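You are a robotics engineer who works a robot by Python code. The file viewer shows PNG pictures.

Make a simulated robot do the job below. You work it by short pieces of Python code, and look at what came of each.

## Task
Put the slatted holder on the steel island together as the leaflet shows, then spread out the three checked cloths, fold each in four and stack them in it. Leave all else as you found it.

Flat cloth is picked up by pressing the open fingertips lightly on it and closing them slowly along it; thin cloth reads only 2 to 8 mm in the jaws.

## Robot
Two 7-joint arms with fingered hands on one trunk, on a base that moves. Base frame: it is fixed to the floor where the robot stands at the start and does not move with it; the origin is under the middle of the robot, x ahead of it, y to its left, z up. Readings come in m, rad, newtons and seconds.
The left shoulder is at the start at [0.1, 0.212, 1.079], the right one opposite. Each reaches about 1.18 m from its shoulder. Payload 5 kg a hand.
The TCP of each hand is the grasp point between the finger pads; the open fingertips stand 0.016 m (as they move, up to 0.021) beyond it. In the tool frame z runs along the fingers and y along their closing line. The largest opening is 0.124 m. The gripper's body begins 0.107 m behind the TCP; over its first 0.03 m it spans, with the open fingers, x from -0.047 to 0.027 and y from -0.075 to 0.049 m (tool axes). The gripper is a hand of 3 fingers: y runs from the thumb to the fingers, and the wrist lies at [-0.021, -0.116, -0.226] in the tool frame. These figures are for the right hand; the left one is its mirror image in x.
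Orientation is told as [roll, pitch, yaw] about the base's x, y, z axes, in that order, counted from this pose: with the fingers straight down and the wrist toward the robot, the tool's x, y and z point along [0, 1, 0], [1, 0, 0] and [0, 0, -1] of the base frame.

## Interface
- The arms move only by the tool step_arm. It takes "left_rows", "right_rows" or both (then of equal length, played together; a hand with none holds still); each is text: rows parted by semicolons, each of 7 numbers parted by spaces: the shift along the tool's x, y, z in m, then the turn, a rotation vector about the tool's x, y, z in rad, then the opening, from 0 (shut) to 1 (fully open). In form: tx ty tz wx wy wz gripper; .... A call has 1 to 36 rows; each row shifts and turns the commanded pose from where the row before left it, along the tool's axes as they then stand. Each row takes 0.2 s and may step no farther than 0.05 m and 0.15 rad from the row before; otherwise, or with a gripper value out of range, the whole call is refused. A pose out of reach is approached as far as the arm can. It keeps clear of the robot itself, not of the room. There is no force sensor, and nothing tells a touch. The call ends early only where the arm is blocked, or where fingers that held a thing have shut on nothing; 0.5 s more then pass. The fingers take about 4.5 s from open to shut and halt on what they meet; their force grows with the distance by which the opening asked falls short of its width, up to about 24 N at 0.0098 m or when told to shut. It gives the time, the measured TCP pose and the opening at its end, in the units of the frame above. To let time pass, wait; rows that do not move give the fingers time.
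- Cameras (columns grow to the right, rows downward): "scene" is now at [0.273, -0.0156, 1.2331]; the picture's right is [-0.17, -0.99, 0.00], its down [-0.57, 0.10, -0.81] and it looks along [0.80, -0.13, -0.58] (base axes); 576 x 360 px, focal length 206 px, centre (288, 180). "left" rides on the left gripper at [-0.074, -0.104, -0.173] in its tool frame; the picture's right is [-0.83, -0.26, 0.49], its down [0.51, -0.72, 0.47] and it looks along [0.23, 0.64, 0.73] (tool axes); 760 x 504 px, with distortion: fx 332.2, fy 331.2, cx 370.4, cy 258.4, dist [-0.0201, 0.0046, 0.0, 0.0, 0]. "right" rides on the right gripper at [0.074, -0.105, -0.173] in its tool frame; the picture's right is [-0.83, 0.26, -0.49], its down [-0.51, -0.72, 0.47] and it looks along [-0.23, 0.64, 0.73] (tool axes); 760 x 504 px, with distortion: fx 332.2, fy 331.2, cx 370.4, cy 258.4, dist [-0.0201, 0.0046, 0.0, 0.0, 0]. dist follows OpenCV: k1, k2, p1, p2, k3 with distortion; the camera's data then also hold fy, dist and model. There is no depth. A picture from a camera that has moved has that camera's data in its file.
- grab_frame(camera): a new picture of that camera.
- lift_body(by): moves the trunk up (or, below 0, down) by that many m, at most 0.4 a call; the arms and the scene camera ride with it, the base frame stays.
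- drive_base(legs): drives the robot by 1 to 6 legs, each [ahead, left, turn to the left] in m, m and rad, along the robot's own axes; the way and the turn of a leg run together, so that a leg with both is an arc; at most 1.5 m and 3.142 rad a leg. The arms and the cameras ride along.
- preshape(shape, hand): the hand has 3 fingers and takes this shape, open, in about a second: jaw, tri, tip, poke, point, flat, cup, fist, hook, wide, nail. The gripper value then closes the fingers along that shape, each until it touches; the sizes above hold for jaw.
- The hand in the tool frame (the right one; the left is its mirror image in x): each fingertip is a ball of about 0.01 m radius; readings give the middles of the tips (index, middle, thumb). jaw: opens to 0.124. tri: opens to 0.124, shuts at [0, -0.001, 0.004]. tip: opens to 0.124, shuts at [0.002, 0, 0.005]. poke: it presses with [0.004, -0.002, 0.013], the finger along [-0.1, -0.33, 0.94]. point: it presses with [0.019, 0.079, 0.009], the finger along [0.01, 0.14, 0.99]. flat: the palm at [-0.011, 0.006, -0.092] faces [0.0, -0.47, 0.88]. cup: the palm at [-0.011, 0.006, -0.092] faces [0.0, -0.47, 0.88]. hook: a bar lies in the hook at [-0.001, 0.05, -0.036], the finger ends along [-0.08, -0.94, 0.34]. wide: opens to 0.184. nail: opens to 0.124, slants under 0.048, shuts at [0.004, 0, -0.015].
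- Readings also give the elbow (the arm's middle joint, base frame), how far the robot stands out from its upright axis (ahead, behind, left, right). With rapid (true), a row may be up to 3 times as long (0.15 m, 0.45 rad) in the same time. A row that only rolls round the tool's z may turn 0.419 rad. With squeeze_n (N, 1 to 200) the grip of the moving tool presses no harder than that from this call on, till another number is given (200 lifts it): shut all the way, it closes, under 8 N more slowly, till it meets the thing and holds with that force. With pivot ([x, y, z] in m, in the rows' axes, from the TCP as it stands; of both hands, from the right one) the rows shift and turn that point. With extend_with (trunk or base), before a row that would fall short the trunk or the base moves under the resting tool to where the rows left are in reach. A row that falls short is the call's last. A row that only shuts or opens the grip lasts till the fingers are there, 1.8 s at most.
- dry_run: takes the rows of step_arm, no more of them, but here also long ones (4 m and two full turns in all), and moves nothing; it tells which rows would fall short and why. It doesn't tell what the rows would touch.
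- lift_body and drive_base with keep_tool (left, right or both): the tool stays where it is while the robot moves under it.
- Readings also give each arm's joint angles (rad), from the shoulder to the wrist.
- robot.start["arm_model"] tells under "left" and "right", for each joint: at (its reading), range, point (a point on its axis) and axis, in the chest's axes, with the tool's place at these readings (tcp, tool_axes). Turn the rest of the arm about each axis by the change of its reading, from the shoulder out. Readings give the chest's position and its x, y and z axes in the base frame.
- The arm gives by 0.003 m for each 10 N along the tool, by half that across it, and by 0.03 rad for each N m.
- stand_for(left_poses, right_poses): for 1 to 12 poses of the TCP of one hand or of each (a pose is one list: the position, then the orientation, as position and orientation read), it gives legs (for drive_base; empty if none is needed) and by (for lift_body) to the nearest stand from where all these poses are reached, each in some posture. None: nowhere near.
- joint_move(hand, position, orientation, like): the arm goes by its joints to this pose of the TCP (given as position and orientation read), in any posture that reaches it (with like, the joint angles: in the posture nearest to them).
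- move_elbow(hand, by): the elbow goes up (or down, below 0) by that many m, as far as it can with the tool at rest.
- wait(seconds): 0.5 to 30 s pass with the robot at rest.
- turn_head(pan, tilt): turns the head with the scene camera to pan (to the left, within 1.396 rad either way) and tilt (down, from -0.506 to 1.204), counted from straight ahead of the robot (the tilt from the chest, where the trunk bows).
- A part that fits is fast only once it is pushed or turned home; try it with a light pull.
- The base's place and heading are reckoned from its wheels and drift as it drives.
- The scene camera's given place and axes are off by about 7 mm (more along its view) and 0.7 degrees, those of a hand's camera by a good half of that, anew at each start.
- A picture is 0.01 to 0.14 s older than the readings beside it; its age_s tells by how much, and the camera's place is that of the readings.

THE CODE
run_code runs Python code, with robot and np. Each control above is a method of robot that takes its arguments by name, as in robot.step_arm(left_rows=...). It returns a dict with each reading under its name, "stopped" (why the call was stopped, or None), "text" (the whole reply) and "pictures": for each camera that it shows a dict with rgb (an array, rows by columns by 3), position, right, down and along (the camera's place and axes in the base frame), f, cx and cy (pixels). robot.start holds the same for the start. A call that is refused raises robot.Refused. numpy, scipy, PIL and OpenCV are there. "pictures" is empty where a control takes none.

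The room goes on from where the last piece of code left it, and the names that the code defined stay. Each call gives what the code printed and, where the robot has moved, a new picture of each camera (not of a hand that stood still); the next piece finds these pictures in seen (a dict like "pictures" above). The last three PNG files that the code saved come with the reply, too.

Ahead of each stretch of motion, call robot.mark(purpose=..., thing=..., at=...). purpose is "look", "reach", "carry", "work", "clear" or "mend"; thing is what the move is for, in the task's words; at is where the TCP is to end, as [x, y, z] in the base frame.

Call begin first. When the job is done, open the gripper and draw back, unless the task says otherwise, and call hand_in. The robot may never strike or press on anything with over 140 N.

Request:
begin()

```text
The code runs in /workdir/runs/start0.
t: 0.0
left_position: [0.5968, 0.2615, 0.9553]
left_orientation: [0.002, -0.005, 0.002]
left_opening: 0.1237
left_shape: jaw
left_fingertips: [[-0.0091, 0.0711, 0.0033], [0.0165, 0.0722, 0.005], [0.0006, -0.0714, 0.0026]]
left_joint angles: [1.504, 1.035, -0.452, 2.407, 1.07, -1.831, 0.951]
left_elbow: [0.3178, 0.615, 0.937]
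right_position: [0.6168, -0.3116, 1.0146]
right_orientation: [-0.004, 0.005, 0.004]
right_opening: 0.1237
right_shape: jaw
right_fingertips: [[0.0086, 0.0711, 0.0043], [-0.016, 0.0722, 0.0055], [0.0, -0.0719, 0.0021]]
right_joint angles: [1.635, 1.124, -0.456, 2.283, -1.932, 1.794, -2.297]
right_elbow: [0.304, -0.6361, 0.987]
trunk travel left (down, up): [-0.268, 0.296]
robot x, y, heading: [-0.0029, -0.0014, 0.003]
stands out: [0.72, 0.3, 0.71, 0.73]
chest position: [0.0845, -0.0, 1.0913]
chest axes: [[0.8038, 0.0, -0.5949], [0.0, 1.0, 0.0], [0.5949, 0.0, 0.8038]]
head pan, tilt: [-0.166, 0.621]
at 0 s; pictures: scene, right, left
```

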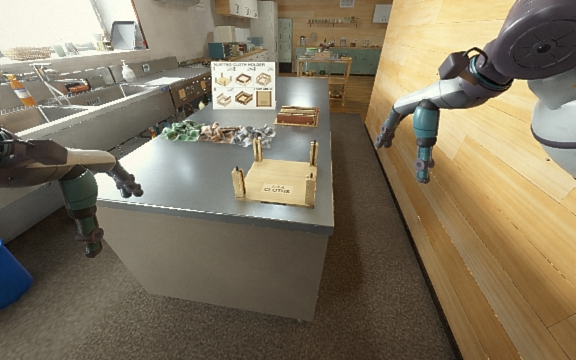

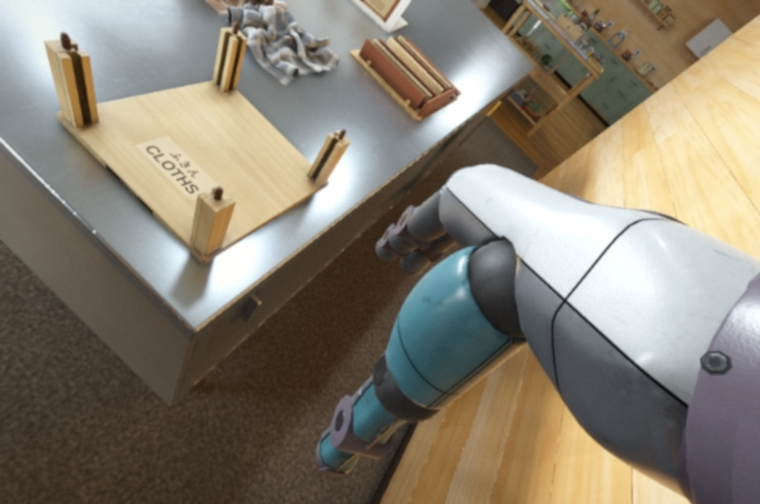

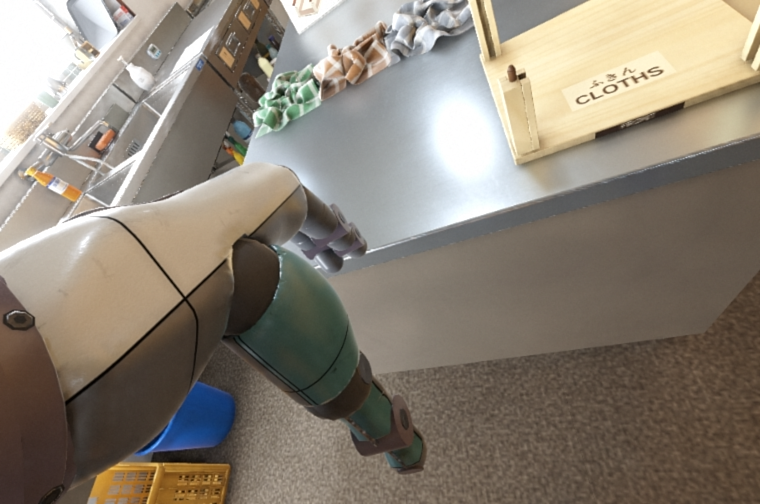

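```python
from PIL import Image
import cv2, json
S=robot.start
print(S.keys())
for k,v in S['pictures'].items():
    print(k,{a:b for a,b in v.items() if a!='rgb'})
def up(p,box,s,name):
    im=Image.fromarray(p['rgb']).crop(box); im=im.resize((im.width*s,im.height*s),Image.LANCZOS); im.save(name)
up(S['pictures']['scene'],(200,50,290,120),12,'leaf.png')
up(S['pictures']['scene'],(140,90,350,230),6,'table.png')
print(S['arm_model'])
print(S['text'])
```

```text
dict_keys(['stopped', 'text', 't', 'left_position', 'left_orientation', 'left_opening', 'left_shape', 'left_fingertips', 'left_joint angles', 'left_elbow', 'right_position', 'right_orientation', 'right_opening', 'right_shape', 'right_fingertips', 'right_joint angles', 'right_elbow', 'trunk travel left (down, up)', 'robot x, y, heading', 'stands out', 'chest position', 'chest axes', 'head pan, tilt', 'pictures', 'arm_model'])
scene {'position': array([ 0.273 , -0.0156,  1.2331]), 'right': array([-0.1654, -0.9862,  0.    ]), 'down': array([-0.5743,  0.0963, -0.813 ]), 'along': array([ 0.8018, -0.1345, -0.5823]), 'f': 205.8, 'cx': 288.0, 'cy': 180.0, 'age_s': 0.025}
right {'position': array([ 0.5132, -0.2384,  1.1891]), 'right': array([ 0.2672, -0.8281,  0.4927]), 'down': array([-0.7227, -0.5104, -0.466 ]), 'along': array([ 0.6375, -0.2315, -0.7349]), 'f': 332.2, 'cx': 370.4, 'cy': 258.4, 'fy': 331.2, 'dist': array([-0.0201,  0.0046,  0.    ,  0.    ,  0.    ]), 'model': 'radial', 'age_s': 0.037}
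left {'position': array([0.4918, 0.1871, 1.1289]), 'right': array([-0.2582, -0.8289, -0.4962]), 'down': array([-0.7209,  0.5072, -0.4723]), 'along': array([ 0.6432,  0.2357, -0.7285]), 'f': 332.2, 'cx': 370.4, 'cy': 258.4, 'fy': 331.2, 'dist': array([-0.0201,  0.0046,  0.    ,  0.    ,  0.    ]), 'model': 'radial', 'age_s': 0.026}
{'left': {'at': [1.5043, 1.03446, -0.45239, 2.40646, 1.06919, -1.83033, 0.95103], 'range': [[-1.15192, 2.96706], [-0.40143, 2.56563], [-2.56563, 2.56563], [0.03491, 2.51327], [-2.86234, 2.86234], [-2.00713, 2.00713], [-3.00197, 3.00197]], 'point': [[0.02, 0.1279, 0.0], [0.02, 0.2117, 0.0], [0.0932, 0.3351, -0.0049], [0.2795, 0.6149, 0.0151], [0.2911, 0.5184, 0.1238], [0.2651, 0.282, 0.307], [0.3179, 0.2822, 0.2917]], 'axis': [[0.0, -1.0, 0.0], [0.0665, 0.0, 0.9978], [-0.5098, -0.8596, 0.0339], [0.7424, -0.4596, -0.4875], [0.0866, 0.7874, -0.6104], [-0.2256, -0.5813, -0.7818], [-0.9601, -0.0036, 0.2797]], 'slides': [False, False, False, False, False, False, False], 'tcp': [0.4929, 0.2615, 0.1957], 'tool_axes': [[-0.0036, 1.0, 0.0005], [0.8012, 0.0025, 0.5984], [0.5984, 0.0026, -0.8012]]}, 'right': {'at': [1.63485, 1.12347, -0.45501, 2.28237, -1.9319, 1.79455, -2.29633], 'range': [[-1.15192, 2.96706], [-0.40143, 2.56563], [-2.56563, 2.56563], [0.03491, 2.51327], [-2.86234, 2.86234], [-2.00713, 2.00713], [-3.00197, 3.00197]], 'point': [[0.02, -0.128, 0.0], [0.02, -0.2117, 0.0], [0.082, -0.3411, 0.004], [0.2387, -0.6362, 0.0463], [0.2547, -0.5527, 0.1648], [0.2469, -0.3327, 0.369], [0.2995, -0.3327, 0.3531]], 'axis': [[0.0, -1.0, 0.0], [0.064, 0.0, -0.9979], [0.4317, -0.9016, 0.0277], [-0.8363, -0.3886, 0.3868], [-0.026, 0.7327, 0.68], [-0.2168, 0.6599, -0.7194], [0.9573, -0.0006, -0.2891]], 'slides': [False, False, False, False, False, False, False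], 'tcp': [0.4735, -0.3117, 0.2553], 'tool_axes': [[-0.0008, 1.0, -0.0048], [0.807, 0.0035, 0.5906], [0.5906, -0.0034, -0.807]]}}
t: 0.0
left_position: [0.5968, 0.2615, 0.9553]
left_orientation: [0.002, -0.005, 0.002]
left_opening: 0.1237
left_shape: jaw
left_fingertips: [[-0.0091, 0.0711, 0.0033], [0.0165, 0.0722, 0.005], [0.0006, -0.0714, 0.0026]]
left_joint angles: [1.504, 1.035, -0.452, 2.407, 1.07, -1.831, 0.951]
left_elbow: [0.3178, 0.615, 0.937]
right_position: [0.6168, -0.3116, 1.0146]
right_orientation: [-0.004, 0.005, 0.004]
right_opening: 0.1237
right_shape: jaw
right_fingertips: [[0.0086, 0.0711, 0.0043], [-0.016, 0.0722, 0.0055], [0.0, -0.0719, 0.0021]]
right_joint angles: [1.635, 1.124, -0.456, 2.283, -1.932, 1.794, -2.297]
right_elbow: [0.304, -0.6361, 0.987]
trunk travel left (down, up): [-0.268, 0.296]
robot x, y, heading: [-0.0029, -0.0014, 0.003]
stands out: [0.72, 0.3, 0.71, 0.73]
chest position: [0.0845, -0.0, 1.0913]
chest axes: [[0.8038, 0.0, -0.5949], [0.0, 1.0, 0.0], [0.5949, 0.0, 0.8038]]
head pan, tilt: [-0.166, 0.621]
at 0 s; pictures: leaf.png, table.png
```

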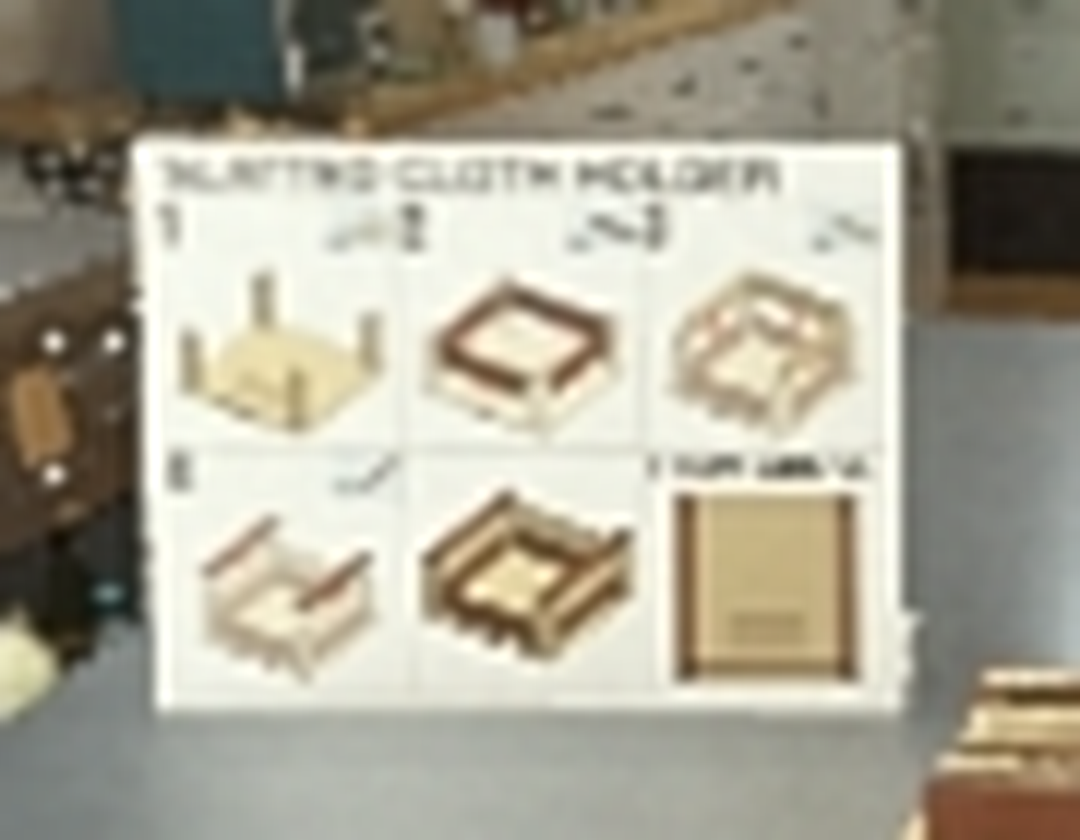

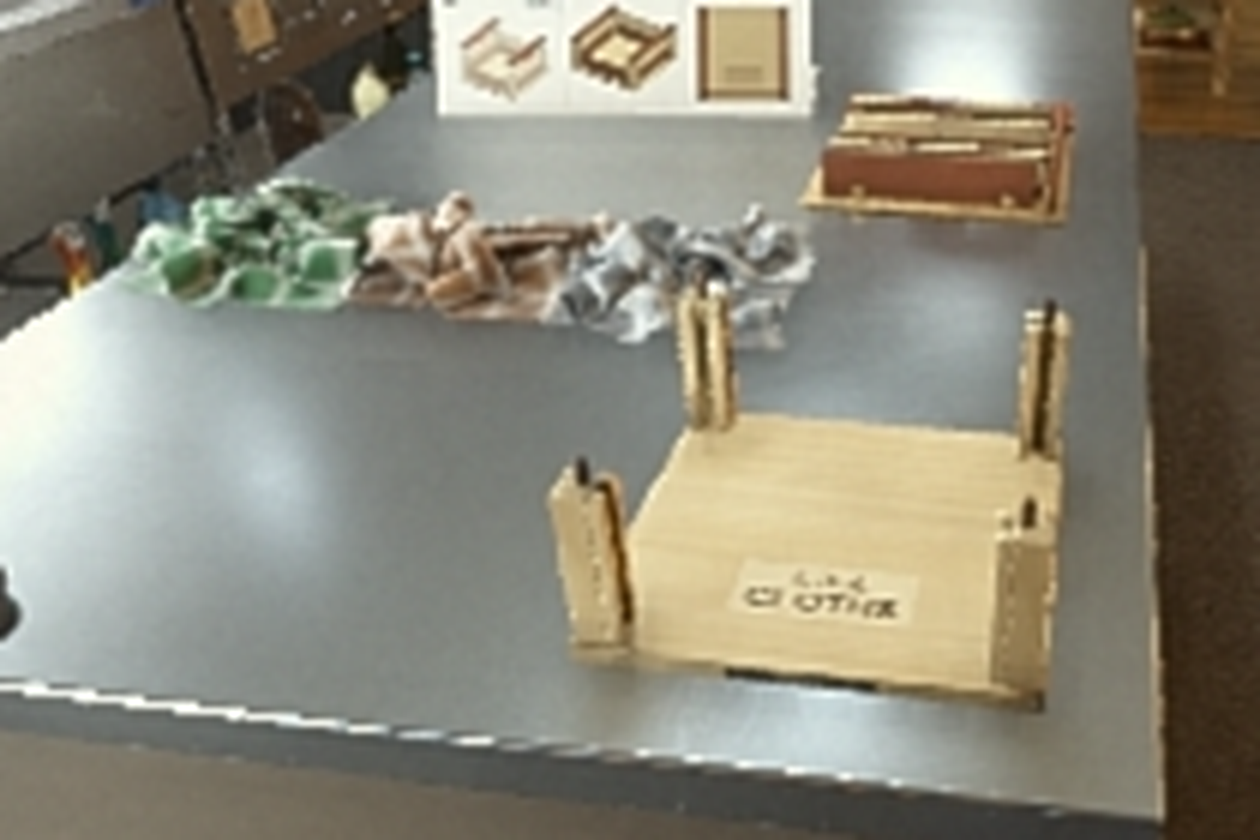

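```python
from scipy.spatial.transform import Rotation as Rot
np.set_printoptions(precision=4,suppress=True,linewidth=160)
def ray(c,u,v):
    fx=c['f']; fy=c.get('fy',fx)
    x=(u-c['cx'])/fx; y=(v-c['cy'])/fy
    if 'dist' in c:
        k=c['dist']; x0,y0=x,y
        for _ in range(10):
            r2=x*x+y*y; s=1+k[0]*r2+k[1]*r2*r2
            x=x0/s; y=y0/s
    d=np.array(c['along'])+x*np.array(c['right'])+y*np.array(c['down'])
    return np.array(c['position']), d/np.linalg.norm(d)
def proj(c,P):
    P=np.atleast_2d(P)-np.array(c['position'])
    z=P@np.array(c['along']); x=P@np.array(c['right'])/z; y=P@np.array(c['down'])/z
    if 'dist' in c:
        k=c['dist']; r2=x*x+y*y; s=1+k[0]*r2+k[1]*r2*r2; x=x*s;y=y*s
    return np.stack([c['cx']+c['f']*x,c['cy']+c.get('fy',c['f'])*y],-1)
def onz(c,u,v,z):
    o,d=ray(c,u,v); return o+d*(z-o[2])/d[2]
def tri(*obs):
    A=np.zeros((3,3));b=np.zeros(3);rs=[]
    for c,u,v in obs:
        o,d=ray(c,u,v); M=np.eye(3)-np.outer(d,d); A+=M;b+=M@o;rs.append((o,M))
    P=np.linalg.solve(A,b)
    return P,[round(float(np.linalg.norm(M@(P-o))),4) for o,M in rs]
def crop(p,box,s,name,grid=True):
    from PIL import ImageDraw
    im=Image.fromarray(p['rgb']).crop(box); im=im.resize((im.width*s,im.height*s),Image.BICUBIC)
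    if grid:
        d=ImageDraw.Draw(im); st=10 if s>=5 else 20
        for x in range((box[0]//st+1)*st,box[2],st):
            X=(x-box[0]+.5)*s; d.line([X,0,X,8],fill=(255,0,0)); d.text((X-8,9),str(x),fill=(255,0,0))
        for y in range((box[1]//st+1)*st,box[3],st):
            Y=(y-box[1]+.5)*s; d.line([0,Y,8,Y],fill=(255,0,0)); d.text((9,Y-5),str(y),fill=(255,0,0))
    im.save(name)
P0=S['pictures']
crop(P0['right'],(20,0,480,280),3,'a.png')
crop(P0['left'],(400,0,760,200),4,'b.png')
crop(P0['scene'],(220,125,340,215),10,'c.png')
```

```text
at 0 s; pictures: a.png, b.png, c.png
```

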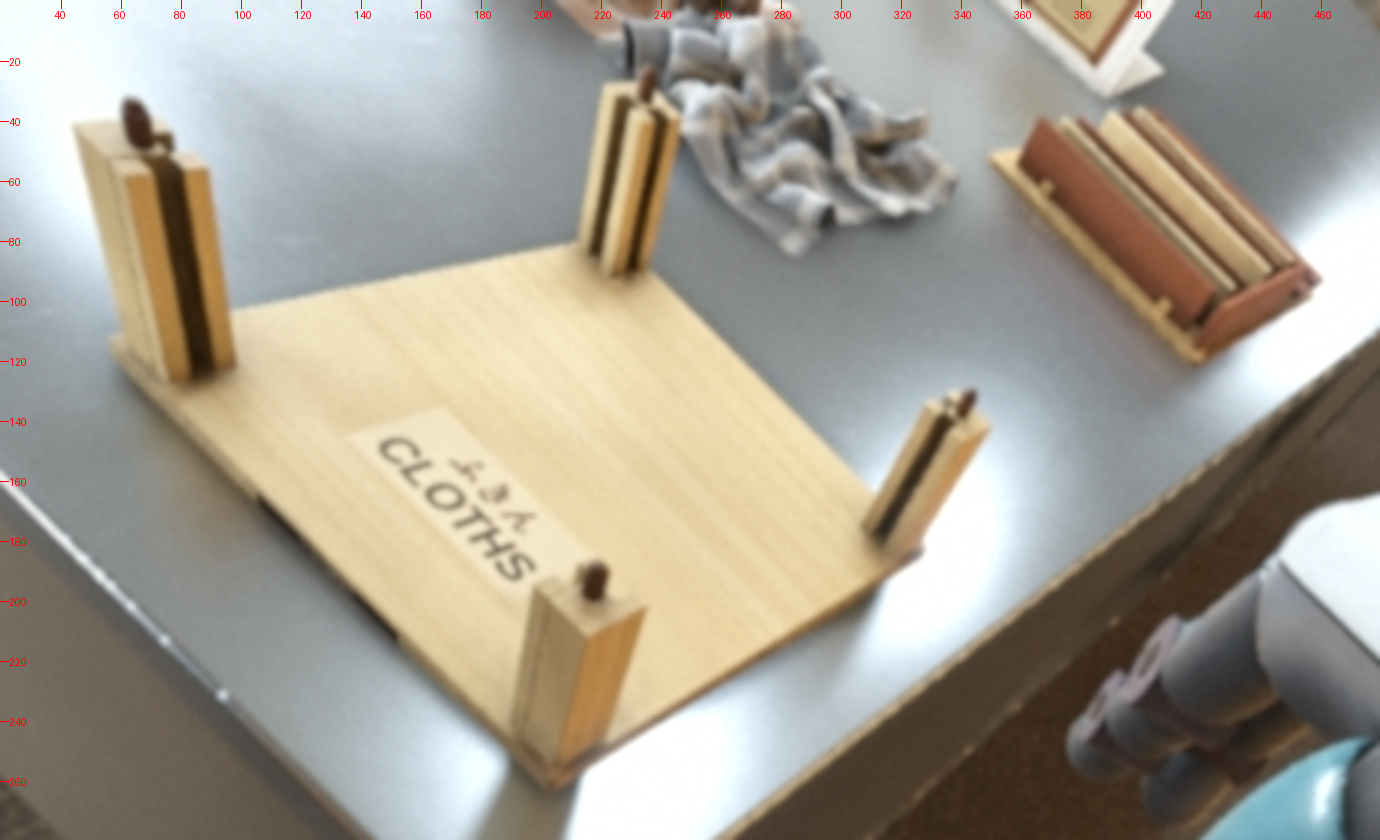

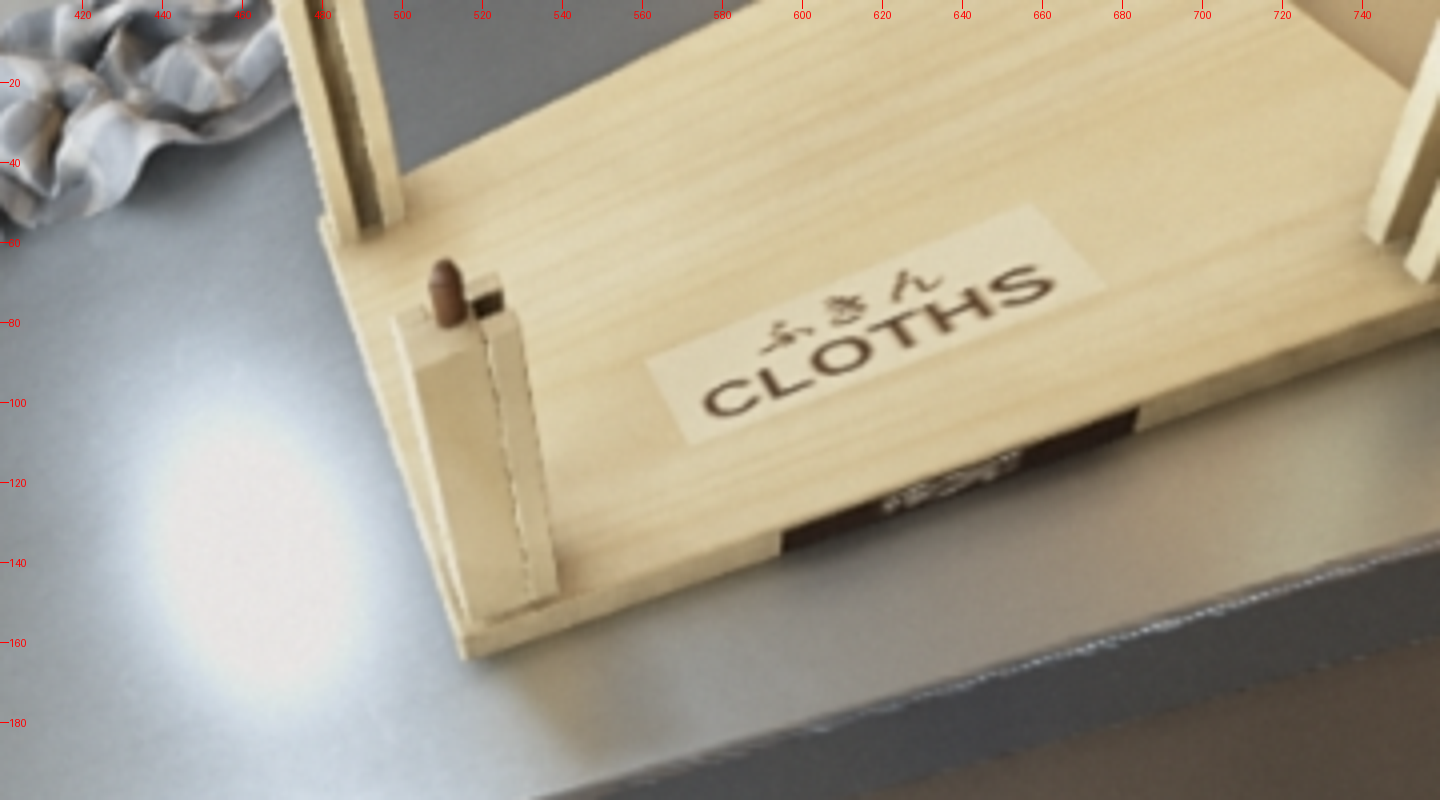

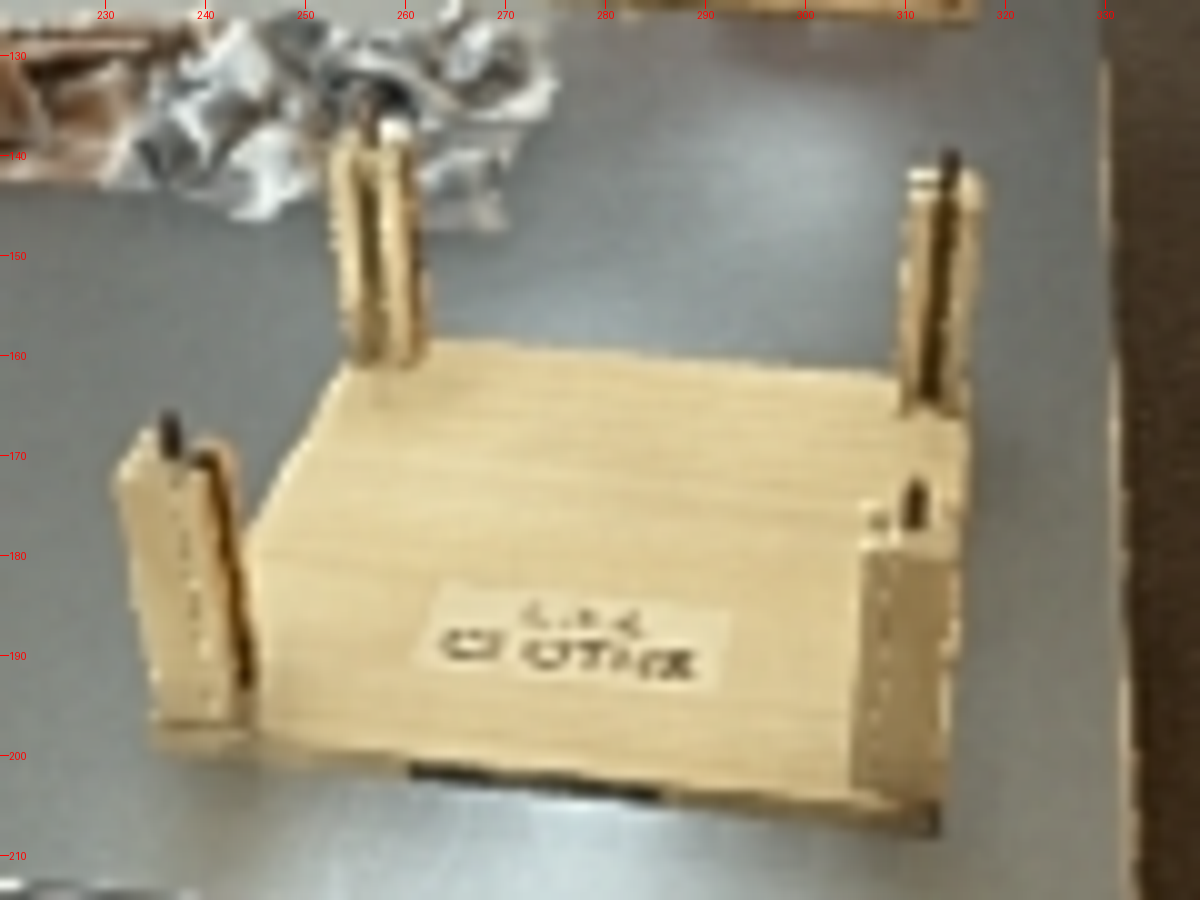

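```python
sc,R,L=P0['scene'],P0['right'],P0['left']
print('FL peg tip',tri((sc,236,165.5),(R,63,32),(L,510.5,64.5)))
print('FR peg tip',tri((sc,311,172),(R,218,187)))
print('BL peg',tri((sc,256,133.5),(R,235,22)))
print('BR peg',tri((sc,314.3,139.2),(R,343,129)))
print('base FL bottom',tri((sc,234.5,199.7),(R,57,119),(L,515.5,164)))
print('base FR bottom',tri((sc,313,208),(R,204,263)))
print('label left',tri((sc,260.3,200.6),(R,105,165),(L,594.5,132)))
print('label right',tri((sc,285.5,203),(R,152,210),(L,684,101)))
```

```text
FL peg tip (array([0.8001, 0.0505, 0.9149]), [0.0047, 0.0059, 0.0026])
FR peg tip (array([ 0.723 , -0.1561,  0.923 ]), [0.0024, 0.0024])
BL peg (array([ 0.9885, -0.0204,  0.9261]), [0.0087, 0.0087])
BR peg (array([ 0.9204, -0.2201,  0.9245]), [0.0038, 0.0038])
base FL bottom (array([0.7919, 0.0723, 0.7941]), [0.0042, 0.0069, 0.0038])
base FR bottom (array([ 0.7083, -0.1669,  0.8018]), [0.0025, 0.0025])
label left (array([ 0.7641, -0.009 ,  0.802 ]), [0.0047, 0.0069, 0.0036])
label right (array([ 0.739 , -0.0845,  0.8032]), [0.0047, 0.0048, 0.0028])
at 0 s; pictures: none, as the robot has not moved
```

```python
def topview(c,z,x0,x1,y0,y1,res=0.002,name=None,st=0.1):
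    xs=np.arange(x1,x0,-res); ys=np.arange(y1,y0,-res)
    X,Y=np.meshgrid(xs,ys,indexing='ij')
    Pw=np.stack([X.ravel(),Y.ravel(),np.full(X.size,z)],1)
    uv=proj(c,Pw)
    dep=(Pw-c['position'])@c['along']
    uv[dep<0.02]=-100
    uv=uv.reshape(X.shape+(2,)).astype(np.float32)
    im=cv2.remap(c['rgb'],uv[...,0],uv[...,1],cv2.INTER_CUBIC)
    im=np.ascontiguousarray(im)
    if st:
        for x in np.arange(np.ceil(x0/st)*st,x1,st):
            r=int(round((x1-x)/res)); cv2.line(im,(0,r),(12,r),(255,0,0),1); cv2.putText(im,'%.2f'%x,(13,r+4),0,0.4,(255,0,0),1)
            for y in np.arange(np.ceil(y0/st)*st,y1,st):
                cc=int(round((y1-y)/res)); cv2.drawMarker(im,(cc,r),(255,0,0),cv2.MARKER_CROSS,5,1)
        for y in np.arange(np.ceil(y0/st)*st,y1,st):
            cc=int(round((y1-y)/res)); cv2.line(im,(cc,0),(cc,12),(255,0,0),1); cv2.putText(im,'%.2f'%y,(cc-15,24),0,0.4,(255,0,0),1)
    if name: Image.fromarray(im).save(name)
    return im
topview(sc,0.795,0.5,2.2,-0.8,0.8,0.002,'a.png')
for n,(u,v) in dict(tFR=(333,227),tFL=(97,200),tBL=(229,96),tBR=(328,77),lfL=(213,109),lfR=(275,109),rackL=(274,124.5),rackR=(317,127)).items():
    print(n,onz(sc,u,v,0.795))
```

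```text
tFR [ 0.6349 -0.2028  0.795 ]
tFL [0.8689 0.5078 0.795 ]
tBL [2.1684 0.1749 0.795 ]
tBR [ 2.9132 -0.9507  0.795 ]
lfL [1.8119 0.2626 0.795 ]
lfR [ 1.7396 -0.1686  0.795 ]
rackL [ 1.441  -0.1283  0.795 ]
rackR [ 1.3613 -0.366   0.795 ]
at 0 s; pictures: a.png
```

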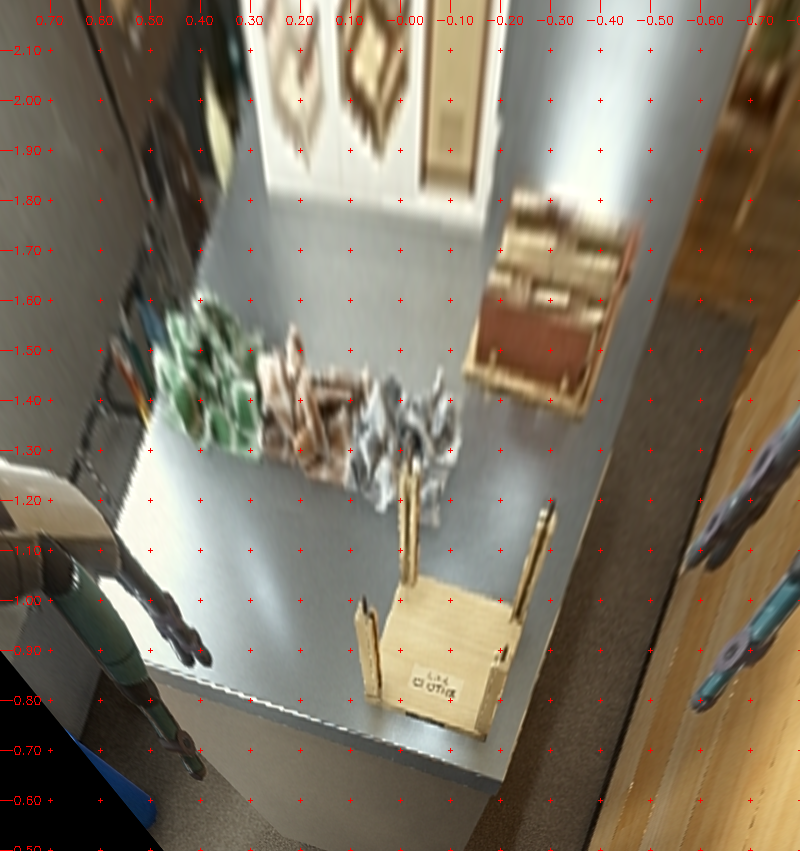

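```python
C0=np.array([0.635,-0.203]); TH=-0.318
def uv(p): 
    d=np.array(p[:2])-C0; return np.array([d[0]*np.cos(TH)+d[1]*np.sin(TH),-d[0]*np.sin(TH)+d[1]*np.cos(TH)])
def W(u,v,z=0.795):
    return np.array([C0[0]+u*np.cos(TH)-v*np.sin(TH),C0[1]+u*np.sin(TH)+v*np.cos(TH),z])
for n,(u,v) in dict(wall1=(377,150),wall2=(487,360),wall3=(420,235),cabFR=(312,322),cabFL=(152,295),bin=(30,285)).items():
    p=onz(sc,u,v,0); print(n,p,uv(p))
print(tri((sc,317,127),(R,419,120)), tri((sc,274,124.5),(R,349,52)), tri((sc,275,109),(R,389,31)))
for p in [(1.441,-0.128),(1.36,-0.366),(1.74,-0.168),(0.7919,0.0723),(0.7083,-0.1669),(1.3,0.4),(1.25,0)]: print(p,uv(p))
for d in (0.7,0.8,0.9):
  for yaw in (0,1.57):
    r=robot.stand_for(right_poses=[list(W(d,0.15,0.86))+[0,0,TH+yaw],list(W(0.1,0.15,0.86))+[0,0,TH]])
    print(d,yaw,r)
```

```text
wall1 [ 2.4372 -1.5445  0.    ] [ 2.1313 -0.7107]
wall2 [ 0.4061 -0.9727  0.    ] [ 0.0232 -0.8027]
wall3 [ 1.1092 -1.1588  0.    ] [ 0.7493 -0.7596]
cabFR [ 0.6896 -0.213   0.    ] [0.055  0.0075]
cabFL [0.9751 0.6637 0.    ] [0.052  0.9295]
bin [1.1586 1.4078 0.    ] [-0.0063  1.6938]
(array([ 1.3063, -0.3497,  0.8142]), [0.003, 0.003]) (array([ 1.3719, -0.1232,  0.8154]), [0.0053, 0.0053]) (array([ 1.6656, -0.1622,  0.8111]), [0.0059, 0.0059])
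(1.441, -0.128) [0.7421 0.3232]
(1.36, -0.366) [0.7396 0.0719]
(1.74, -0.168) [1.0387 0.3787]
(0.7919, 0.0723) [0.063  0.3106]
(0.7083, -0.1669) [0.0583 0.0572]
(1.3, 0.4) [0.4431 0.7807]
(1.25, 0) [0.5207 0.3851]
0.7 0 {'stopped': None, 'text': 'legs: [[0.375, -0.225, 0.0], [0.0, 0.0, 0.262]]\nby: 0.0', 'legs': [[0.375, -0.225, 0.0], [0.0, 0.0, 0.262]], 'by': 0.0, 'pictures': {}}
0.7 1.57 {'stopped': None, 'text': 'legs: [[0.45, -0.375, 0.0], [0.0, 0.0, 0.262]]\nby: 0.0', 'legs': [[0.45, -0.375, 0.0], [0.0, 0.0, 0.262]], 'by': 0.0, 'pictures': {}}
0.8 0 {'stopped': None, 'text': 'legs: [[0.45, -0.375, 0.0], [0.0, 0.0, 0.262]]\nby: -0.1', 'legs': [[0.45, -0.375, 0.0], [0.0, 0.0, 0.262]], 'by': -0.1, 'pictures': {}}
0.8 1.57 {'stopped': None, 'text': 'legs: [[0.525, -0.45, 0.0], [0.0, 0.0, 0.524]]\nby: 0.0', 'legs': [[0.525, -0.45, 0.0], [0.0, 0.0, 0.524]], 'by': 0.0, 'pictures': {}}
0.9 0 {'stopped': None, 'text': 'legs: [[0.525, -0.45, 0.0], [0.0, 0.0, 0.524]]\nby: 0.0', 'legs': [[0.525, -0.45, 0.0], [0.0, 0.0, 0.524]], 'by': 0.0, 'pictures': {}}
0.9 1.57 {'stopped': None, 'text': 'legs: [[0.825, -0.45, 0.0]]\nby: 0.2', 'legs': [[0.825, -0.45, 0.0]], 'by': 0.2, 'pictures': {}}
at 0 s; pictures: scene
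```

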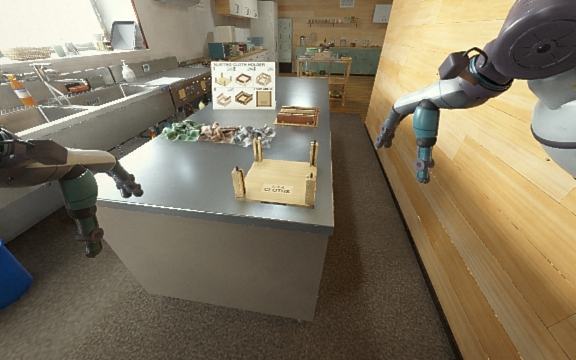

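```python
from scipy.optimize import least_squares
AM=S['arm_model']
R0=np.array([[0,1,0],[1,0,0],[0,0,-1.]]).T   # columns: tool x,y,z in base
def ori2R(o): return Rot.from_euler('xyz',o).as_matrix()@R0
def R2ori(Rm): return Rot.from_matrix(Rm@R0.T).as_euler('xyz')
def rodr(a,t):
    K=np.array([[0,-a[2],a[1]],[a[2],0,-a[0]],[-a[1],a[0],0]]); return np.eye(3)+np.sin(t)*K+(1-np.cos(t))*K@K
for h in AM:
    AM[h]['ax']=np.array([np.array(a)/np.linalg.norm(a) for a in AM[h]['axis']]); AM[h]['pt']=np.array(AM[h]['point'])
def fk(h,q,full=False):
    m=AM[h]; Rr=np.eye(3); t=np.zeros(3); pts=[];axs=[]
    for i in range(7):
        pts.append(Rr@m['pt'][i]+t); axs.append(Rr@m['ax'][i])
        Ri=rodr(m['ax'][i],q[i]-m['at'][i]); ti=m['pt'][i]-Ri@m['pt'][i]
        t=Rr@ti+t; Rr=Rr@Ri
    p=Rr@np.array(m['tcp'])+t; Rt=Rr@np.array(m['tool_axes']).T
    return (p,Rt,np.array(pts),np.array(axs)) if full else (p,Rt)
def ik(h,p,Rt,chest,q0,it=80,marg=0.05):
    cp,cR=chest
    pc=cR.T@(np.array(p)-cp); Rc=cR.T@Rt
    rg=np.array(AM[h]['range']); lo=rg[:,0]+marg; hi=rg[:,1]-marg
    q=np.clip(np.array(q0,float),lo,hi)
    for k in range(it):
        pp,RR,pts,axs=fk(h,q,True)
        e=np.r_[pc-pp,0.3*Rot.from_matrix(Rc@RR.T).as_rotvec()]
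        if np.linalg.norm(e)<2e-4: break
        J=np.r_[np.cross(axs,pp-pts).T,0.3*axs.T]
        free=np.ones(7,bool)
        for _ in range(3):
            Jf=J*free
            dq=Jf.T@np.linalg.solve(Jf@Jf.T+1e-3*np.eye(6),e)
            bad=((q<=lo+1e-6)&(dq<0))|((q>=hi-1e-6)&(dq>0))
            if not bad.any(): break
            free&=~bad
        dq*=min(1,0.3/max(np.abs(dq).max(),1e-9))
        q=np.clip(q+dq,lo,hi)
    return q,np.linalg.norm(e),cR@pts[3]+cp
def chest_at(xy,hd,z=1.0913,bow=0.637,xo=0.0874):
    Rz=Rot.from_euler('z',hd).as_matrix()
    return np.array([xy[0],xy[1],0])+Rz@np.array([xo,0,z]), Rz@Rot.from_euler('y',bow).as_matrix()
qR=S['right_joint angles']; qL=S['left_joint angles']
for ub,vb,hd in [(-0.33,0.35,0),(-0.28,0.35,0),(-0.33,0.2,0.3)]:
    ch=chest_at(W(ub,vb)[:2],TH+hd); print(ub,vb,hd)
    for (u,v,z,yaw) in [(0.7,0.18,0.86,0),(0.8,0.18,0.86,0),(0.88,0.18,0.86,0),(0.8,0.08,0.86,1.57),(0.07,0.18,0.85,0),(0.07,0.18,1.0,0),(0.18,0.07,0.85,1.57),(0.18,0.3,0.85,1.57),(0.18,0.07,0.85,-1.57)]:
        q,e,el=ik('right',W(u,v,z),ori2R([0,0,TH+yaw]),ch,qR); print('  ',(u,v,z,yaw),round(e,4),q.round(2),el.round(2))
for v in (0.3,0.5):
  for d in (0.6,0.7,0.8):
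    r=robot.stand_for(right_poses=[list(W(d,v,0.86))+[0,0,TH]]); l=r['legs']
    print(d,v,l,r['by'], uv(l[0][:2]) if l else None)
```

```text
-0.33 0.35 0
   (0.7, 0.18, 0.86, 0) 0.0 [ 1.86  0.4  -0.84  1.15 -2.45  1.36 -2.64] [ 0.82 -0.29  0.95]
   (0.8, 0.18, 0.86, 0) 0.0002 [ 2.06  0.15 -0.84  0.48 -2.42  1.11 -2.91] [ 0.9  -0.19  1.03]
   (0.88, 0.18, 0.86, 0) 0.0551 [ 2.21  0.07 -1.65  0.19 -1.62  0.81 -2.95] [ 0.92 -0.15  1.08]
   (0.8, 0.08, 0.86, 1.57) 0.1418 [ 2.19  0.25 -2.52  0.08 -2.81 -1.4  -1.84] [ 0.88 -0.24  1.04]
   (0.07, 0.18, 0.85, 0) 0.1503 [ 1.65  0.89 -0.86  2.46 -1.94  1.96 -1.86] [ 0.62 -0.43  0.93]
   (0.07, 0.18, 1.0, 0) 0.1103 [ 2.27  0.95 -0.95  2.46 -1.45  1.96 -1.69] [ 0.63 -0.45  1.12]
   (0.18, 0.07, 0.85, 1.57) 0.1742 [ 2.92  1.05 -2.52  2.46 -1.9   0.64 -2.95] [ 0.54 -0.45  1.22]
   (0.18, 0.3, 0.85, 1.57) 0.0538 [ 2.92  0.72 -2.42  2.45 -1.72  0.34 -2.95] [ 0.66 -0.38  1.3 ]
   (0.18, 0.07, 0.85, -1.57) 0.0001 [ 2.64  0.94 -2.06  2.43 -1.6   1.93 -0.16] [ 0.62 -0.44  1.19]
-0.28 0.35 0
   (0.7, 0.18, 0.86, 0) 0.0001 [ 1.8   0.48 -0.84  1.36 -2.44  1.44 -2.56] [ 0.84 -0.33  0.93]
   (0.8, 0.18, 0.86, 0) 0.0 [ 1.94  0.31 -0.85  0.89 -2.44  1.27 -2.74] [ 0.9  -0.27  0.98]
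   (0.88, 0.18, 0.86, 0) 0.015 [ 2.21  0.09 -1.59  0.23 -1.67  0.9  -2.95] [ 0.96 -0.17  1.08]
   (0.8, 0.08, 0.86, 1.57) 0.1179 [ 2.19  0.26 -2.52  0.08 -2.81 -1.49 -1.82] [ 0.92 -0.26  1.04]
   (0.07, 0.18, 0.85, 0) 0.188 [ 1.78  0.89 -0.98  2.46 -1.82  1.95 -1.77] [ 0.69 -0.45  0.96]
   (0.07, 0.18, 1.0, 0) 0.1413 [ 2.4   0.93 -1.    2.46 -1.29  1.96 -1.62] [ 0.68 -0.46  1.16]
   (0.18, 0.07, 0.85, 1.57) 0.1788 [ 1.31  0.78 -0.19  2.46 -1.34  1.96 -2.95] [ 0.64 -0.41  0.83]
   (0.18, 0.3, 0.85, 1.57) 0.0484 [ 2.92  0.67 -2.42  2.46 -1.66  0.33 -2.95] [ 0.72 -0.38  1.31]
   (0.18, 0.07, 0.85, -1.57) 0.0282 [ 2.68  0.92 -2.11  2.46 -1.51  1.92 -0.11] [ 0.67 -0.45  1.21]
-0.33 0.2 0.3
   (0.7, 0.18, 0.86, 0) 0.0001 [ 1.77  0.62 -0.77  1.35 -2.51  1.48 -2.44] [ 0.85 -0.39  0.93]
   (0.8, 0.18, 0.86, 0) 0.0 [ 1.92  0.46 -0.78  0.88 -2.52  1.3  -2.63] [ 0.91 -0.32  0.98]
   (0.88, 0.18, 0.86, 0) 0.0152 [ 2.16  0.21 -0.77  0.16 -2.5   0.97 -2.9 ] [ 0.96 -0.21  1.08]
   (0.8, 0.08, 0.86, 1.57) 0.2483 [ 2.64  0.8  -2.52  1.42 -2.01  0.03 -2.95] [ 0.81 -0.46  1.2 ]
   (0.07, 0.18, 0.85, 0) 0.1512 [ 2.38  0.6  -1.68  2.46 -1.71  1.9  -0.99] [ 0.89 -0.37  1.15]
   (0.07, 0.18, 1.0, 0) 0.113 [ 2.69  0.73 -1.38  2.46 -1.3   1.94 -1.13] [ 0.81 -0.42  1.26]
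   (0.18, 0.07, 0.85, 1.57) 0.127 [ 1.17  0.8  -0.06  2.46 -1.48  1.96 -2.95] [ 0.68 -0.47  0.81]
   (0.18, 0.3, 0.85, 1.57) 0.0017 [ 2.76  0.91 -2.2   2.4  -1.6   0.57 -2.95] [ 0.76 -0.49  1.23]
   (0.18, 0.07, 0.85, -1.57) 0.0094 [ 2.7   0.91 -2.12  2.46 -1.36  1.89  0.19] [ 0.77 -0.49  1.21]
0.6 0.3 [[0.375, 0.0, 0.0]] 0.0 [-0.3104  0.1115]
0.7 0.3 [[0.45, 0.0, 0.0]] 0.0 [-0.2392  0.135 ]
0.8 0.3 [[0.45, 0.0, 0.0], [0.0, 0.0, 0.524]] 0.0 [-0.2392  0.135 ]
0.6 0.5 [[0.45, 0.075, 0.0]] 0.0 [-0.2626  0.2062]
0.7 0.5 [[0.525, 0.225, 0.0]] 0.0 [-0.2383  0.3721]
0.8 0.5 [[0.525, 0.225, 0.0], [0.0, 0.0, 0.524]] 0.0 [-0.2383  0.3721]
at 0 s; pictures: scene
```

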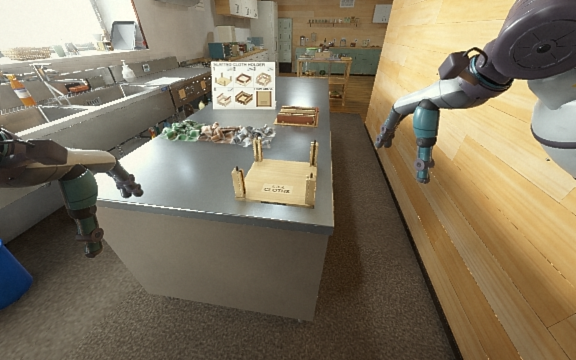

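```python
import time, os
print(os.cpu_count())
def margin(h,q):
    rg=np.array(AM[h]['range']); return np.min(np.minimum(q-rg[:,0],rg[:,1]-q))
poses=[(0.72,0.19,0.86,0),(0.86,0.19,0.86,0),(0.86,0.19,0.95,0),(0.07,0.185,0.85,0),(0.07,0.185,0.98,0),(0.3,0.185,0.85,0),(0.185,0.3,0.85,1.571),(0.185,0.07,0.85,1.571),(0.185,0.07,0.98,1.571)]
t0=time.time(); res=[]
for ub,vb in [(-0.33,0.3),(-0.33,0.1),(-0.33,-0.1),(-0.3,-0.2),(-0.25,-0.3),(-0.15,-0.35),(-0.25,-0.42),(-0.1,-0.42),(0.05,-0.4),(0.2,-0.4),(0.35,-0.4),(0.5,-0.4)]:
  for hd in (0.3,0.6,0.9,1.2,1.571):
    if ub>-0.1 and hd<0.9: continue
    ch=chest_at(W(ub,vb)[:2],TH+hd); es=[];elv=[]
    for (u,v,z,yaw) in poses:
        q,e,el=ik('right',W(u,v,z),ori2R([0,0,TH+yaw]),ch,qR,it=40); es.append(e); elv.append(uv(el)[1])
    res.append((max(es),ub,vb,hd,np.round(es,3),min(elv)))
res.sort(key=lambda r:r[0])
for r in res[:20]: print(r)
print(time.time()-t0)
```

```text
2
(np.float64(0.00018152965529670938), -0.1, -0.42, 0.9, array([0., 0., 0., 0., 0., 0., 0., 0., 0.]), np.float64(-0.28179395664272233))
(np.float64(0.00019398558165127934), -0.15, -0.35, 0.9, array([0., 0., 0., 0., 0., 0., 0., 0., 0.]), np.float64(-0.3014498969156792))
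(np.float64(0.004611318978769973), -0.25, -0.3, 0.9, array([0.   , 0.001, 0.005, 0.   , 0.   , 0.   , 0.   , 0.   , 0.   ]), np.float64(-0.3816809367643947))
(np.float64(0.00815539861775329), -0.25, -0.42, 1.571, array([0.   , 0.   , 0.002, 0.   , 0.005, 0.   , 0.   , 0.008, 0.   ]), np.float64(-0.44375123660692417))
(np.float64(0.01093543971615668), -0.1, -0.42, 1.2, array([0.   , 0.   , 0.   , 0.   , 0.   , 0.   , 0.   , 0.011, 0.   ]), np.float64(-0.2462159404650379))
(np.float64(0.014975227725169595), -0.15, -0.35, 0.6, array([0.   , 0.011, 0.015, 0.   , 0.   , 0.   , 0.   , 0.   , 0.   ]), np.float64(-0.3352561838083703))
(np.float64(0.01804338358526938), 0.2, -0.4, 1.2, array([0.   , 0.   , 0.   , 0.018, 0.011, 0.   , 0.   , 0.   , 0.   ]), np.float64(-0.2437932132746474))
(np.float64(0.02015905872468514), 0.35, -0.4, 1.571, array([0.  , 0.  , 0.02, 0.  , 0.  , 0.  , 0.  , 0.  , 0.  ]), np.float64(-0.18000199105335946))
(np.float64(0.022042578568195532), 0.05, -0.4, 0.9, array([0.   , 0.   , 0.   , 0.022, 0.012, 0.   , 0.   , 0.   , 0.   ]), np.float64(-0.2514417292916333))
(np.float64(0.02425901893680502), -0.3, -0.2, 0.9, array([0.   , 0.   , 0.   , 0.   , 0.   , 0.   , 0.   , 0.024, 0.007]), np.float64(-0.4327320656774653))
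(np.float64(0.025092994194079454), -0.25, -0.42, 1.2, array([0.   , 0.021, 0.025, 0.   , 0.   , 0.   , 0.   , 0.   , 0.   ]), np.float64(-0.38933099699326396))
(np.float64(0.025355932742863303), 0.05, -0.4, 1.2, array([0.   , 0.   , 0.   , 0.   , 0.   , 0.   , 0.   , 0.025, 0.007]), np.float64(-0.2464360622867926))
(np.float64(0.02678246675485798), -0.33, -0.1, 0.6, array([0.   , 0.023, 0.027, 0.   , 0.   , 0.   , 0.   , 0.002, 0.   ]), np.float64(-0.45113038906420333))
(np.float64(0.03937729433838933), -0.1, -0.42, 0.6, array([0.   , 0.024, 0.027, 0.039, 0.033, 0.   , 0.   , 0.   , 0.   ]), np.float64(-0.3255734375085846))
(np.float64(0.04032504639007604), 0.2, -0.4, 1.571, array([0.   , 0.   , 0.005, 0.   , 0.   , 0.   , 0.   , 0.04 , 0.021]), np.float64(-0.24954121244146854))
(np.float64(0.040748934403225426), -0.25, -0.3, 1.2, array([0.   , 0.   , 0.   , 0.   , 0.   , 0.   , 0.   , 0.041, 0.022]), np.float64(-0.400027671356394))
(np.float64(0.045317617696789304), -0.33, -0.1, 0.9, array([0.   , 0.   , 0.   , 0.043, 0.025, 0.   , 0.   , 0.045, 0.023]), np.float64(-0.4535284160810113))
(np.float64(0.04576066396082508), -0.3, -0.2, 0.6, array([0.   , 0.042, 0.046, 0.   , 0.   , 0.   , 0.   , 0.   , 0.   ]), np.float64(-0.4143781922268521))
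(np.float64(0.05159172184197431), -0.15, -0.35, 1.2, array([0.   , 0.   , 0.   , 0.   , 0.   , 0.   , 0.   , 0.052, 0.032]), np.float64(-0.2635094987722181))
(np.float64(0.055286785288277546), -0.3, -0.2, 1.2, array([0.   , 0.   , 0.   , 0.024, 0.007, 0.   , 0.   , 0.055, 0.037]), np.float64(-0.46324525943443157))
2.288238763809204
at 0 s; pictures: none, as the robot has not moved
```

```python
robot.mark(purpose="look",thing="floor room beside the steel island",at=list(S['right_position']))
r=robot.turn_head(pan=-0.7,tilt=1.2)
print(r['text'])
c=robot.grab_frame(camera='scene')['pictures']['scene']
print({a:b for a,b in c.items() if a!='rgb'})
topview(c,0.0,-0.8,1.2,-1.3,0.7,0.0025,'a.png')
```

```text
t: 1.4
left_position: [0.5968, 0.2615, 0.9553]
left_orientation: [0.002, -0.005, 0.002]
left_opening: 0.1237
left_shape: jaw
left_fingertips: [[-0.0091, 0.0711, 0.0033], [0.0165, 0.0722, 0.005], [0.0006, -0.0714, 0.0026]]
left_joint angles: [1.504, 1.035, -0.452, 2.407, 1.07, -1.831, 0.951]
left_elbow: [0.3178, 0.615, 0.937]
right_position: [0.6168, -0.3116, 1.0146]
right_orientation: [-0.004, 0.005, 0.004]
right_opening: 0.1237
right_shape: jaw
right_fingertips: [[0.0086, 0.0711, 0.0043], [-0.016, 0.0722, 0.0055], [0.0, -0.0719, 0.0021]]
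right_joint angles: [1.635, 1.124, -0.456, 2.283, -1.932, 1.794, -2.297]
right_elbow: [0.304, -0.6361, 0.987]
trunk travel left (down, up): [-0.268, 0.296]
robot x, y, heading: [-0.0029, -0.0014, 0.003]
stands out: [0.72, 0.3, 0.71, 0.73]
chest position: [0.0845, -0.0, 1.0913]
chest axes: [[0.8038, 0.0, -0.5949], [0.0, 1.0, 0.0], [0.5949, 0.0, 0.8038]]
head pan, tilt: [-0.698, 1.199]
{'position': array([ 0.225 , -0.038 ,  1.1875]), 'right': array([-0.6431, -0.7658,  0.    ]), 'down': array([-0.7134,  0.5991, -0.3635]), 'along': array([ 0.2784, -0.2338, -0.9316]), 'f': 205.8, 'cx': 288.0, 'cy': 180.0, 'age_s': 0.015}
at 1 s; pictures: scene, a.png
```

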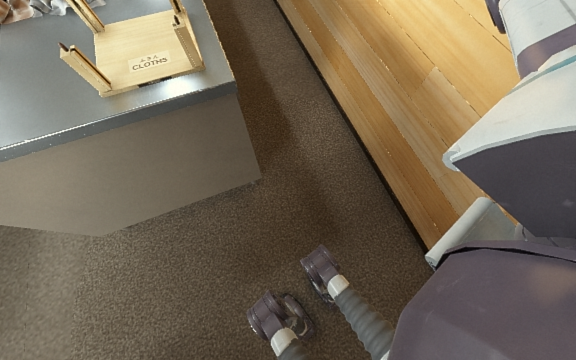

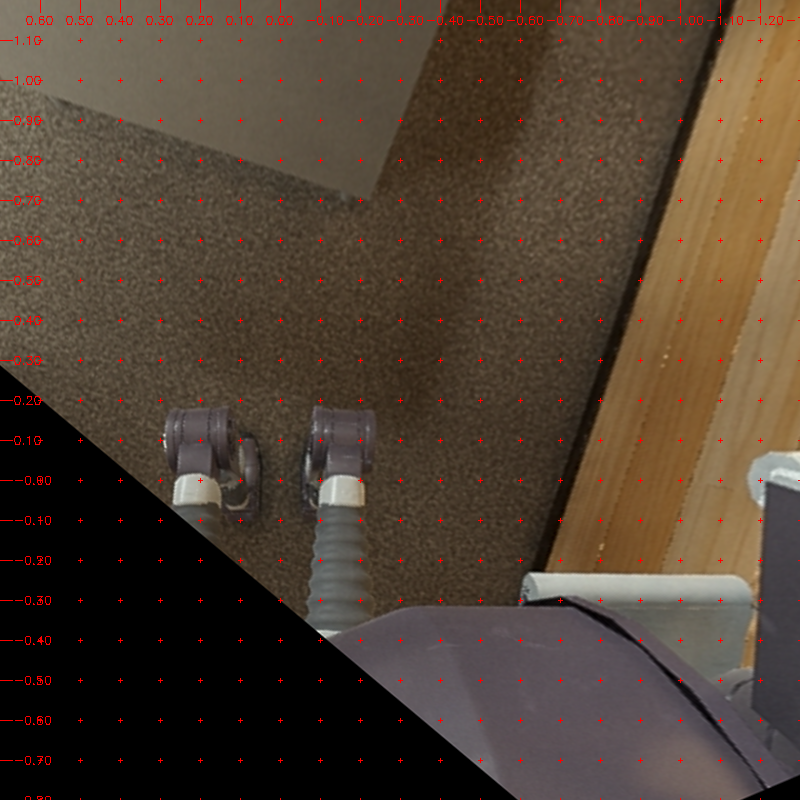

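```python
for (u,v) in [(300,40),(360,141),(425,250)]: print(uv(onz(c,u,v,0)))
print('corner',uv(onz(c,236,82,0.795)),uv(onz(c,0,149,0.795)),uv(onz(c,204,0,0.795)))
print(tri((sc,333,227),(c,236,82),(R,194,332)))
poses=[(0.70,0.19,0.86,0),(0.84,0.19,0.86,0),(0.84,0.19,0.95,0),(0.78,0.08,0.86,1.571),(0.07,0.185,0.85,0),(0.07,0.185,0.98,0),(0.3,0.185,0.85,0),(0.185,0.3,0.85,1.571),(0.185,0.07,0.85,1.571),(0.185,0.07,0.98,1.571)]
res=[]
for ub in (-0.28,-0.24,-0.2,-0.16,-0.12):
 for vb in (-0.24,-0.28,-0.32):
  for hd in (0.6,0.7,0.8,0.9,1.0,1.1):
    ch=chest_at(W(ub,vb)[:2],TH+hd); es=[]
    for (u,v,z,yaw) in poses:
        q,e,el=ik('right',W(u,v,z),ori2R([0,0,TH+yaw]),ch,qR,it=40,marg=0.12); es.append(e)
    res.append((round(max(es),4),ub,vb,hd,np.round(es,3)))
res.sort(key=lambda r:r[0])
for r in res[:14]: print(r)
```

```text
[ 1.1282 -0.7082]
[ 0.0703 -0.6947]
[-0.6705 -0.6865]
corner [-0.0047 -0.0052] [0.001  0.5264] [ 0.3557 -0.009 ]
(array([ 0.6325, -0.2045,  0.7945]), [0.003, 0.0035, 0.0007])
(np.float64(0.0652), -0.28, -0.24, 1.1, array([0.   , 0.   , 0.   , 0.   , 0.   , 0.   , 0.   , 0.   , 0.065, 0.047]))
(np.float64(0.0667), -0.24, -0.28, 1.1, array([0.   , 0.   , 0.   , 0.   , 0.   , 0.   , 0.   , 0.   , 0.067, 0.048]))
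(np.float64(0.0861), -0.2, -0.28, 1.1, array([0.   , 0.   , 0.   , 0.   , 0.   , 0.   , 0.   , 0.   , 0.086, 0.066]))
(np.float64(0.0885), -0.24, -0.24, 1.1, array([0.   , 0.   , 0.   , 0.   , 0.   , 0.   , 0.   , 0.   , 0.088, 0.068]))
(np.float64(0.1087), -0.12, -0.32, 0.8, array([0.   , 0.   , 0.   , 0.109, 0.   , 0.   , 0.   , 0.   , 0.033, 0.016]))
(np.float64(0.1099), -0.2, -0.24, 1.1, array([0.   , 0.   , 0.   , 0.   , 0.   , 0.   , 0.   , 0.   , 0.11 , 0.088]))
(np.float64(0.1101), -0.12, -0.32, 0.9, array([0.   , 0.   , 0.   , 0.11 , 0.   , 0.   , 0.   , 0.   , 0.052, 0.033]))
(np.float64(0.1111), -0.12, -0.32, 0.7, array([0.   , 0.   , 0.   , 0.111, 0.   , 0.   , 0.   , 0.   , 0.015, 0.   ]))
(np.float64(0.1112), -0.12, -0.28, 0.8, array([0.   , 0.   , 0.   , 0.111, 0.   , 0.   , 0.   , 0.   , 0.063, 0.043]))
(np.float64(0.1115), -0.12, -0.32, 1.0, array([0.   , 0.   , 0.   , 0.112, 0.   , 0.   , 0.   , 0.   , 0.07 , 0.05 ]))
(np.float64(0.1122), -0.12, -0.28, 0.7, array([0.   , 0.   , 0.   , 0.112, 0.   , 0.   , 0.   , 0.   , 0.045, 0.027]))
(np.float64(0.1127), -0.12, -0.28, 0.9, array([0.   , 0.   , 0.   , 0.113, 0.   , 0.   , 0.   , 0.   , 0.081, 0.06 ]))
(np.float64(0.1152), -0.12, -0.28, 0.6, array([0.   , 0.   , 0.   , 0.115, 0.005, 0.   , 0.   , 0.   , 0.026, 0.01 ]))
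(np.float64(0.1161), -0.12, -0.24, 0.8, array([0.   , 0.   , 0.   , 0.116, 0.   , 0.   , 0.   , 0.   , 0.092, 0.07 ]))
at 1 s; pictures: none, as the robot has not moved
```

```python
state={}
def upd(r):
    for k,v in r.items():
        if k not in('pictures','text'): state[k]=v
    if r.get('stopped'): print('STOPPED',r['stopped'])
    return r
upd(r)
def arc(d,th):
    if abs(th)<1e-6: return np.array(d)
    V=np.array([[np.sin(th),-(1-np.cos(th))],[1-np.cos(th),np.sin(th)]])/th
    return np.linalg.solve(V,d)
def rot2(a): return np.array([[np.cos(a),-np.sin(a)],[np.sin(a),np.cos(a)]])
x,y,h=state['robot x, y, heading']
tgt=W(-0.22,-0.28)[:2]; ht=TH+0.8
d=tgt-np.array([x,y]); 
l1=arc(rot2(-h)@d*0.5,ht-h); l2=rot2(-ht)@d*0.5
robot.mark(purpose="reach",thing="slatted holder and its slats",at=list(W(0.43,-0.03,1.01)))
upd(robot.turn_head(pan=-0.1,tilt=0.62))
r=upd(robot.drive_base(legs=[[l1[0],l1[1],ht-h],[l2[0],l2[1],0]]))
print(r['text'],tgt,ht)
```

```text
Traceback (most recent call last):
  File "code10", line 8, in <module>
    upd(r)
    ~~~^^^
  File "code10", line 4, in upd
    for k,v in r.items():
               ^^^^^^^
AttributeError: 'tuple' object has no attribute 'items'
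at 1 s; pictures: none, as the robot has not moved
```

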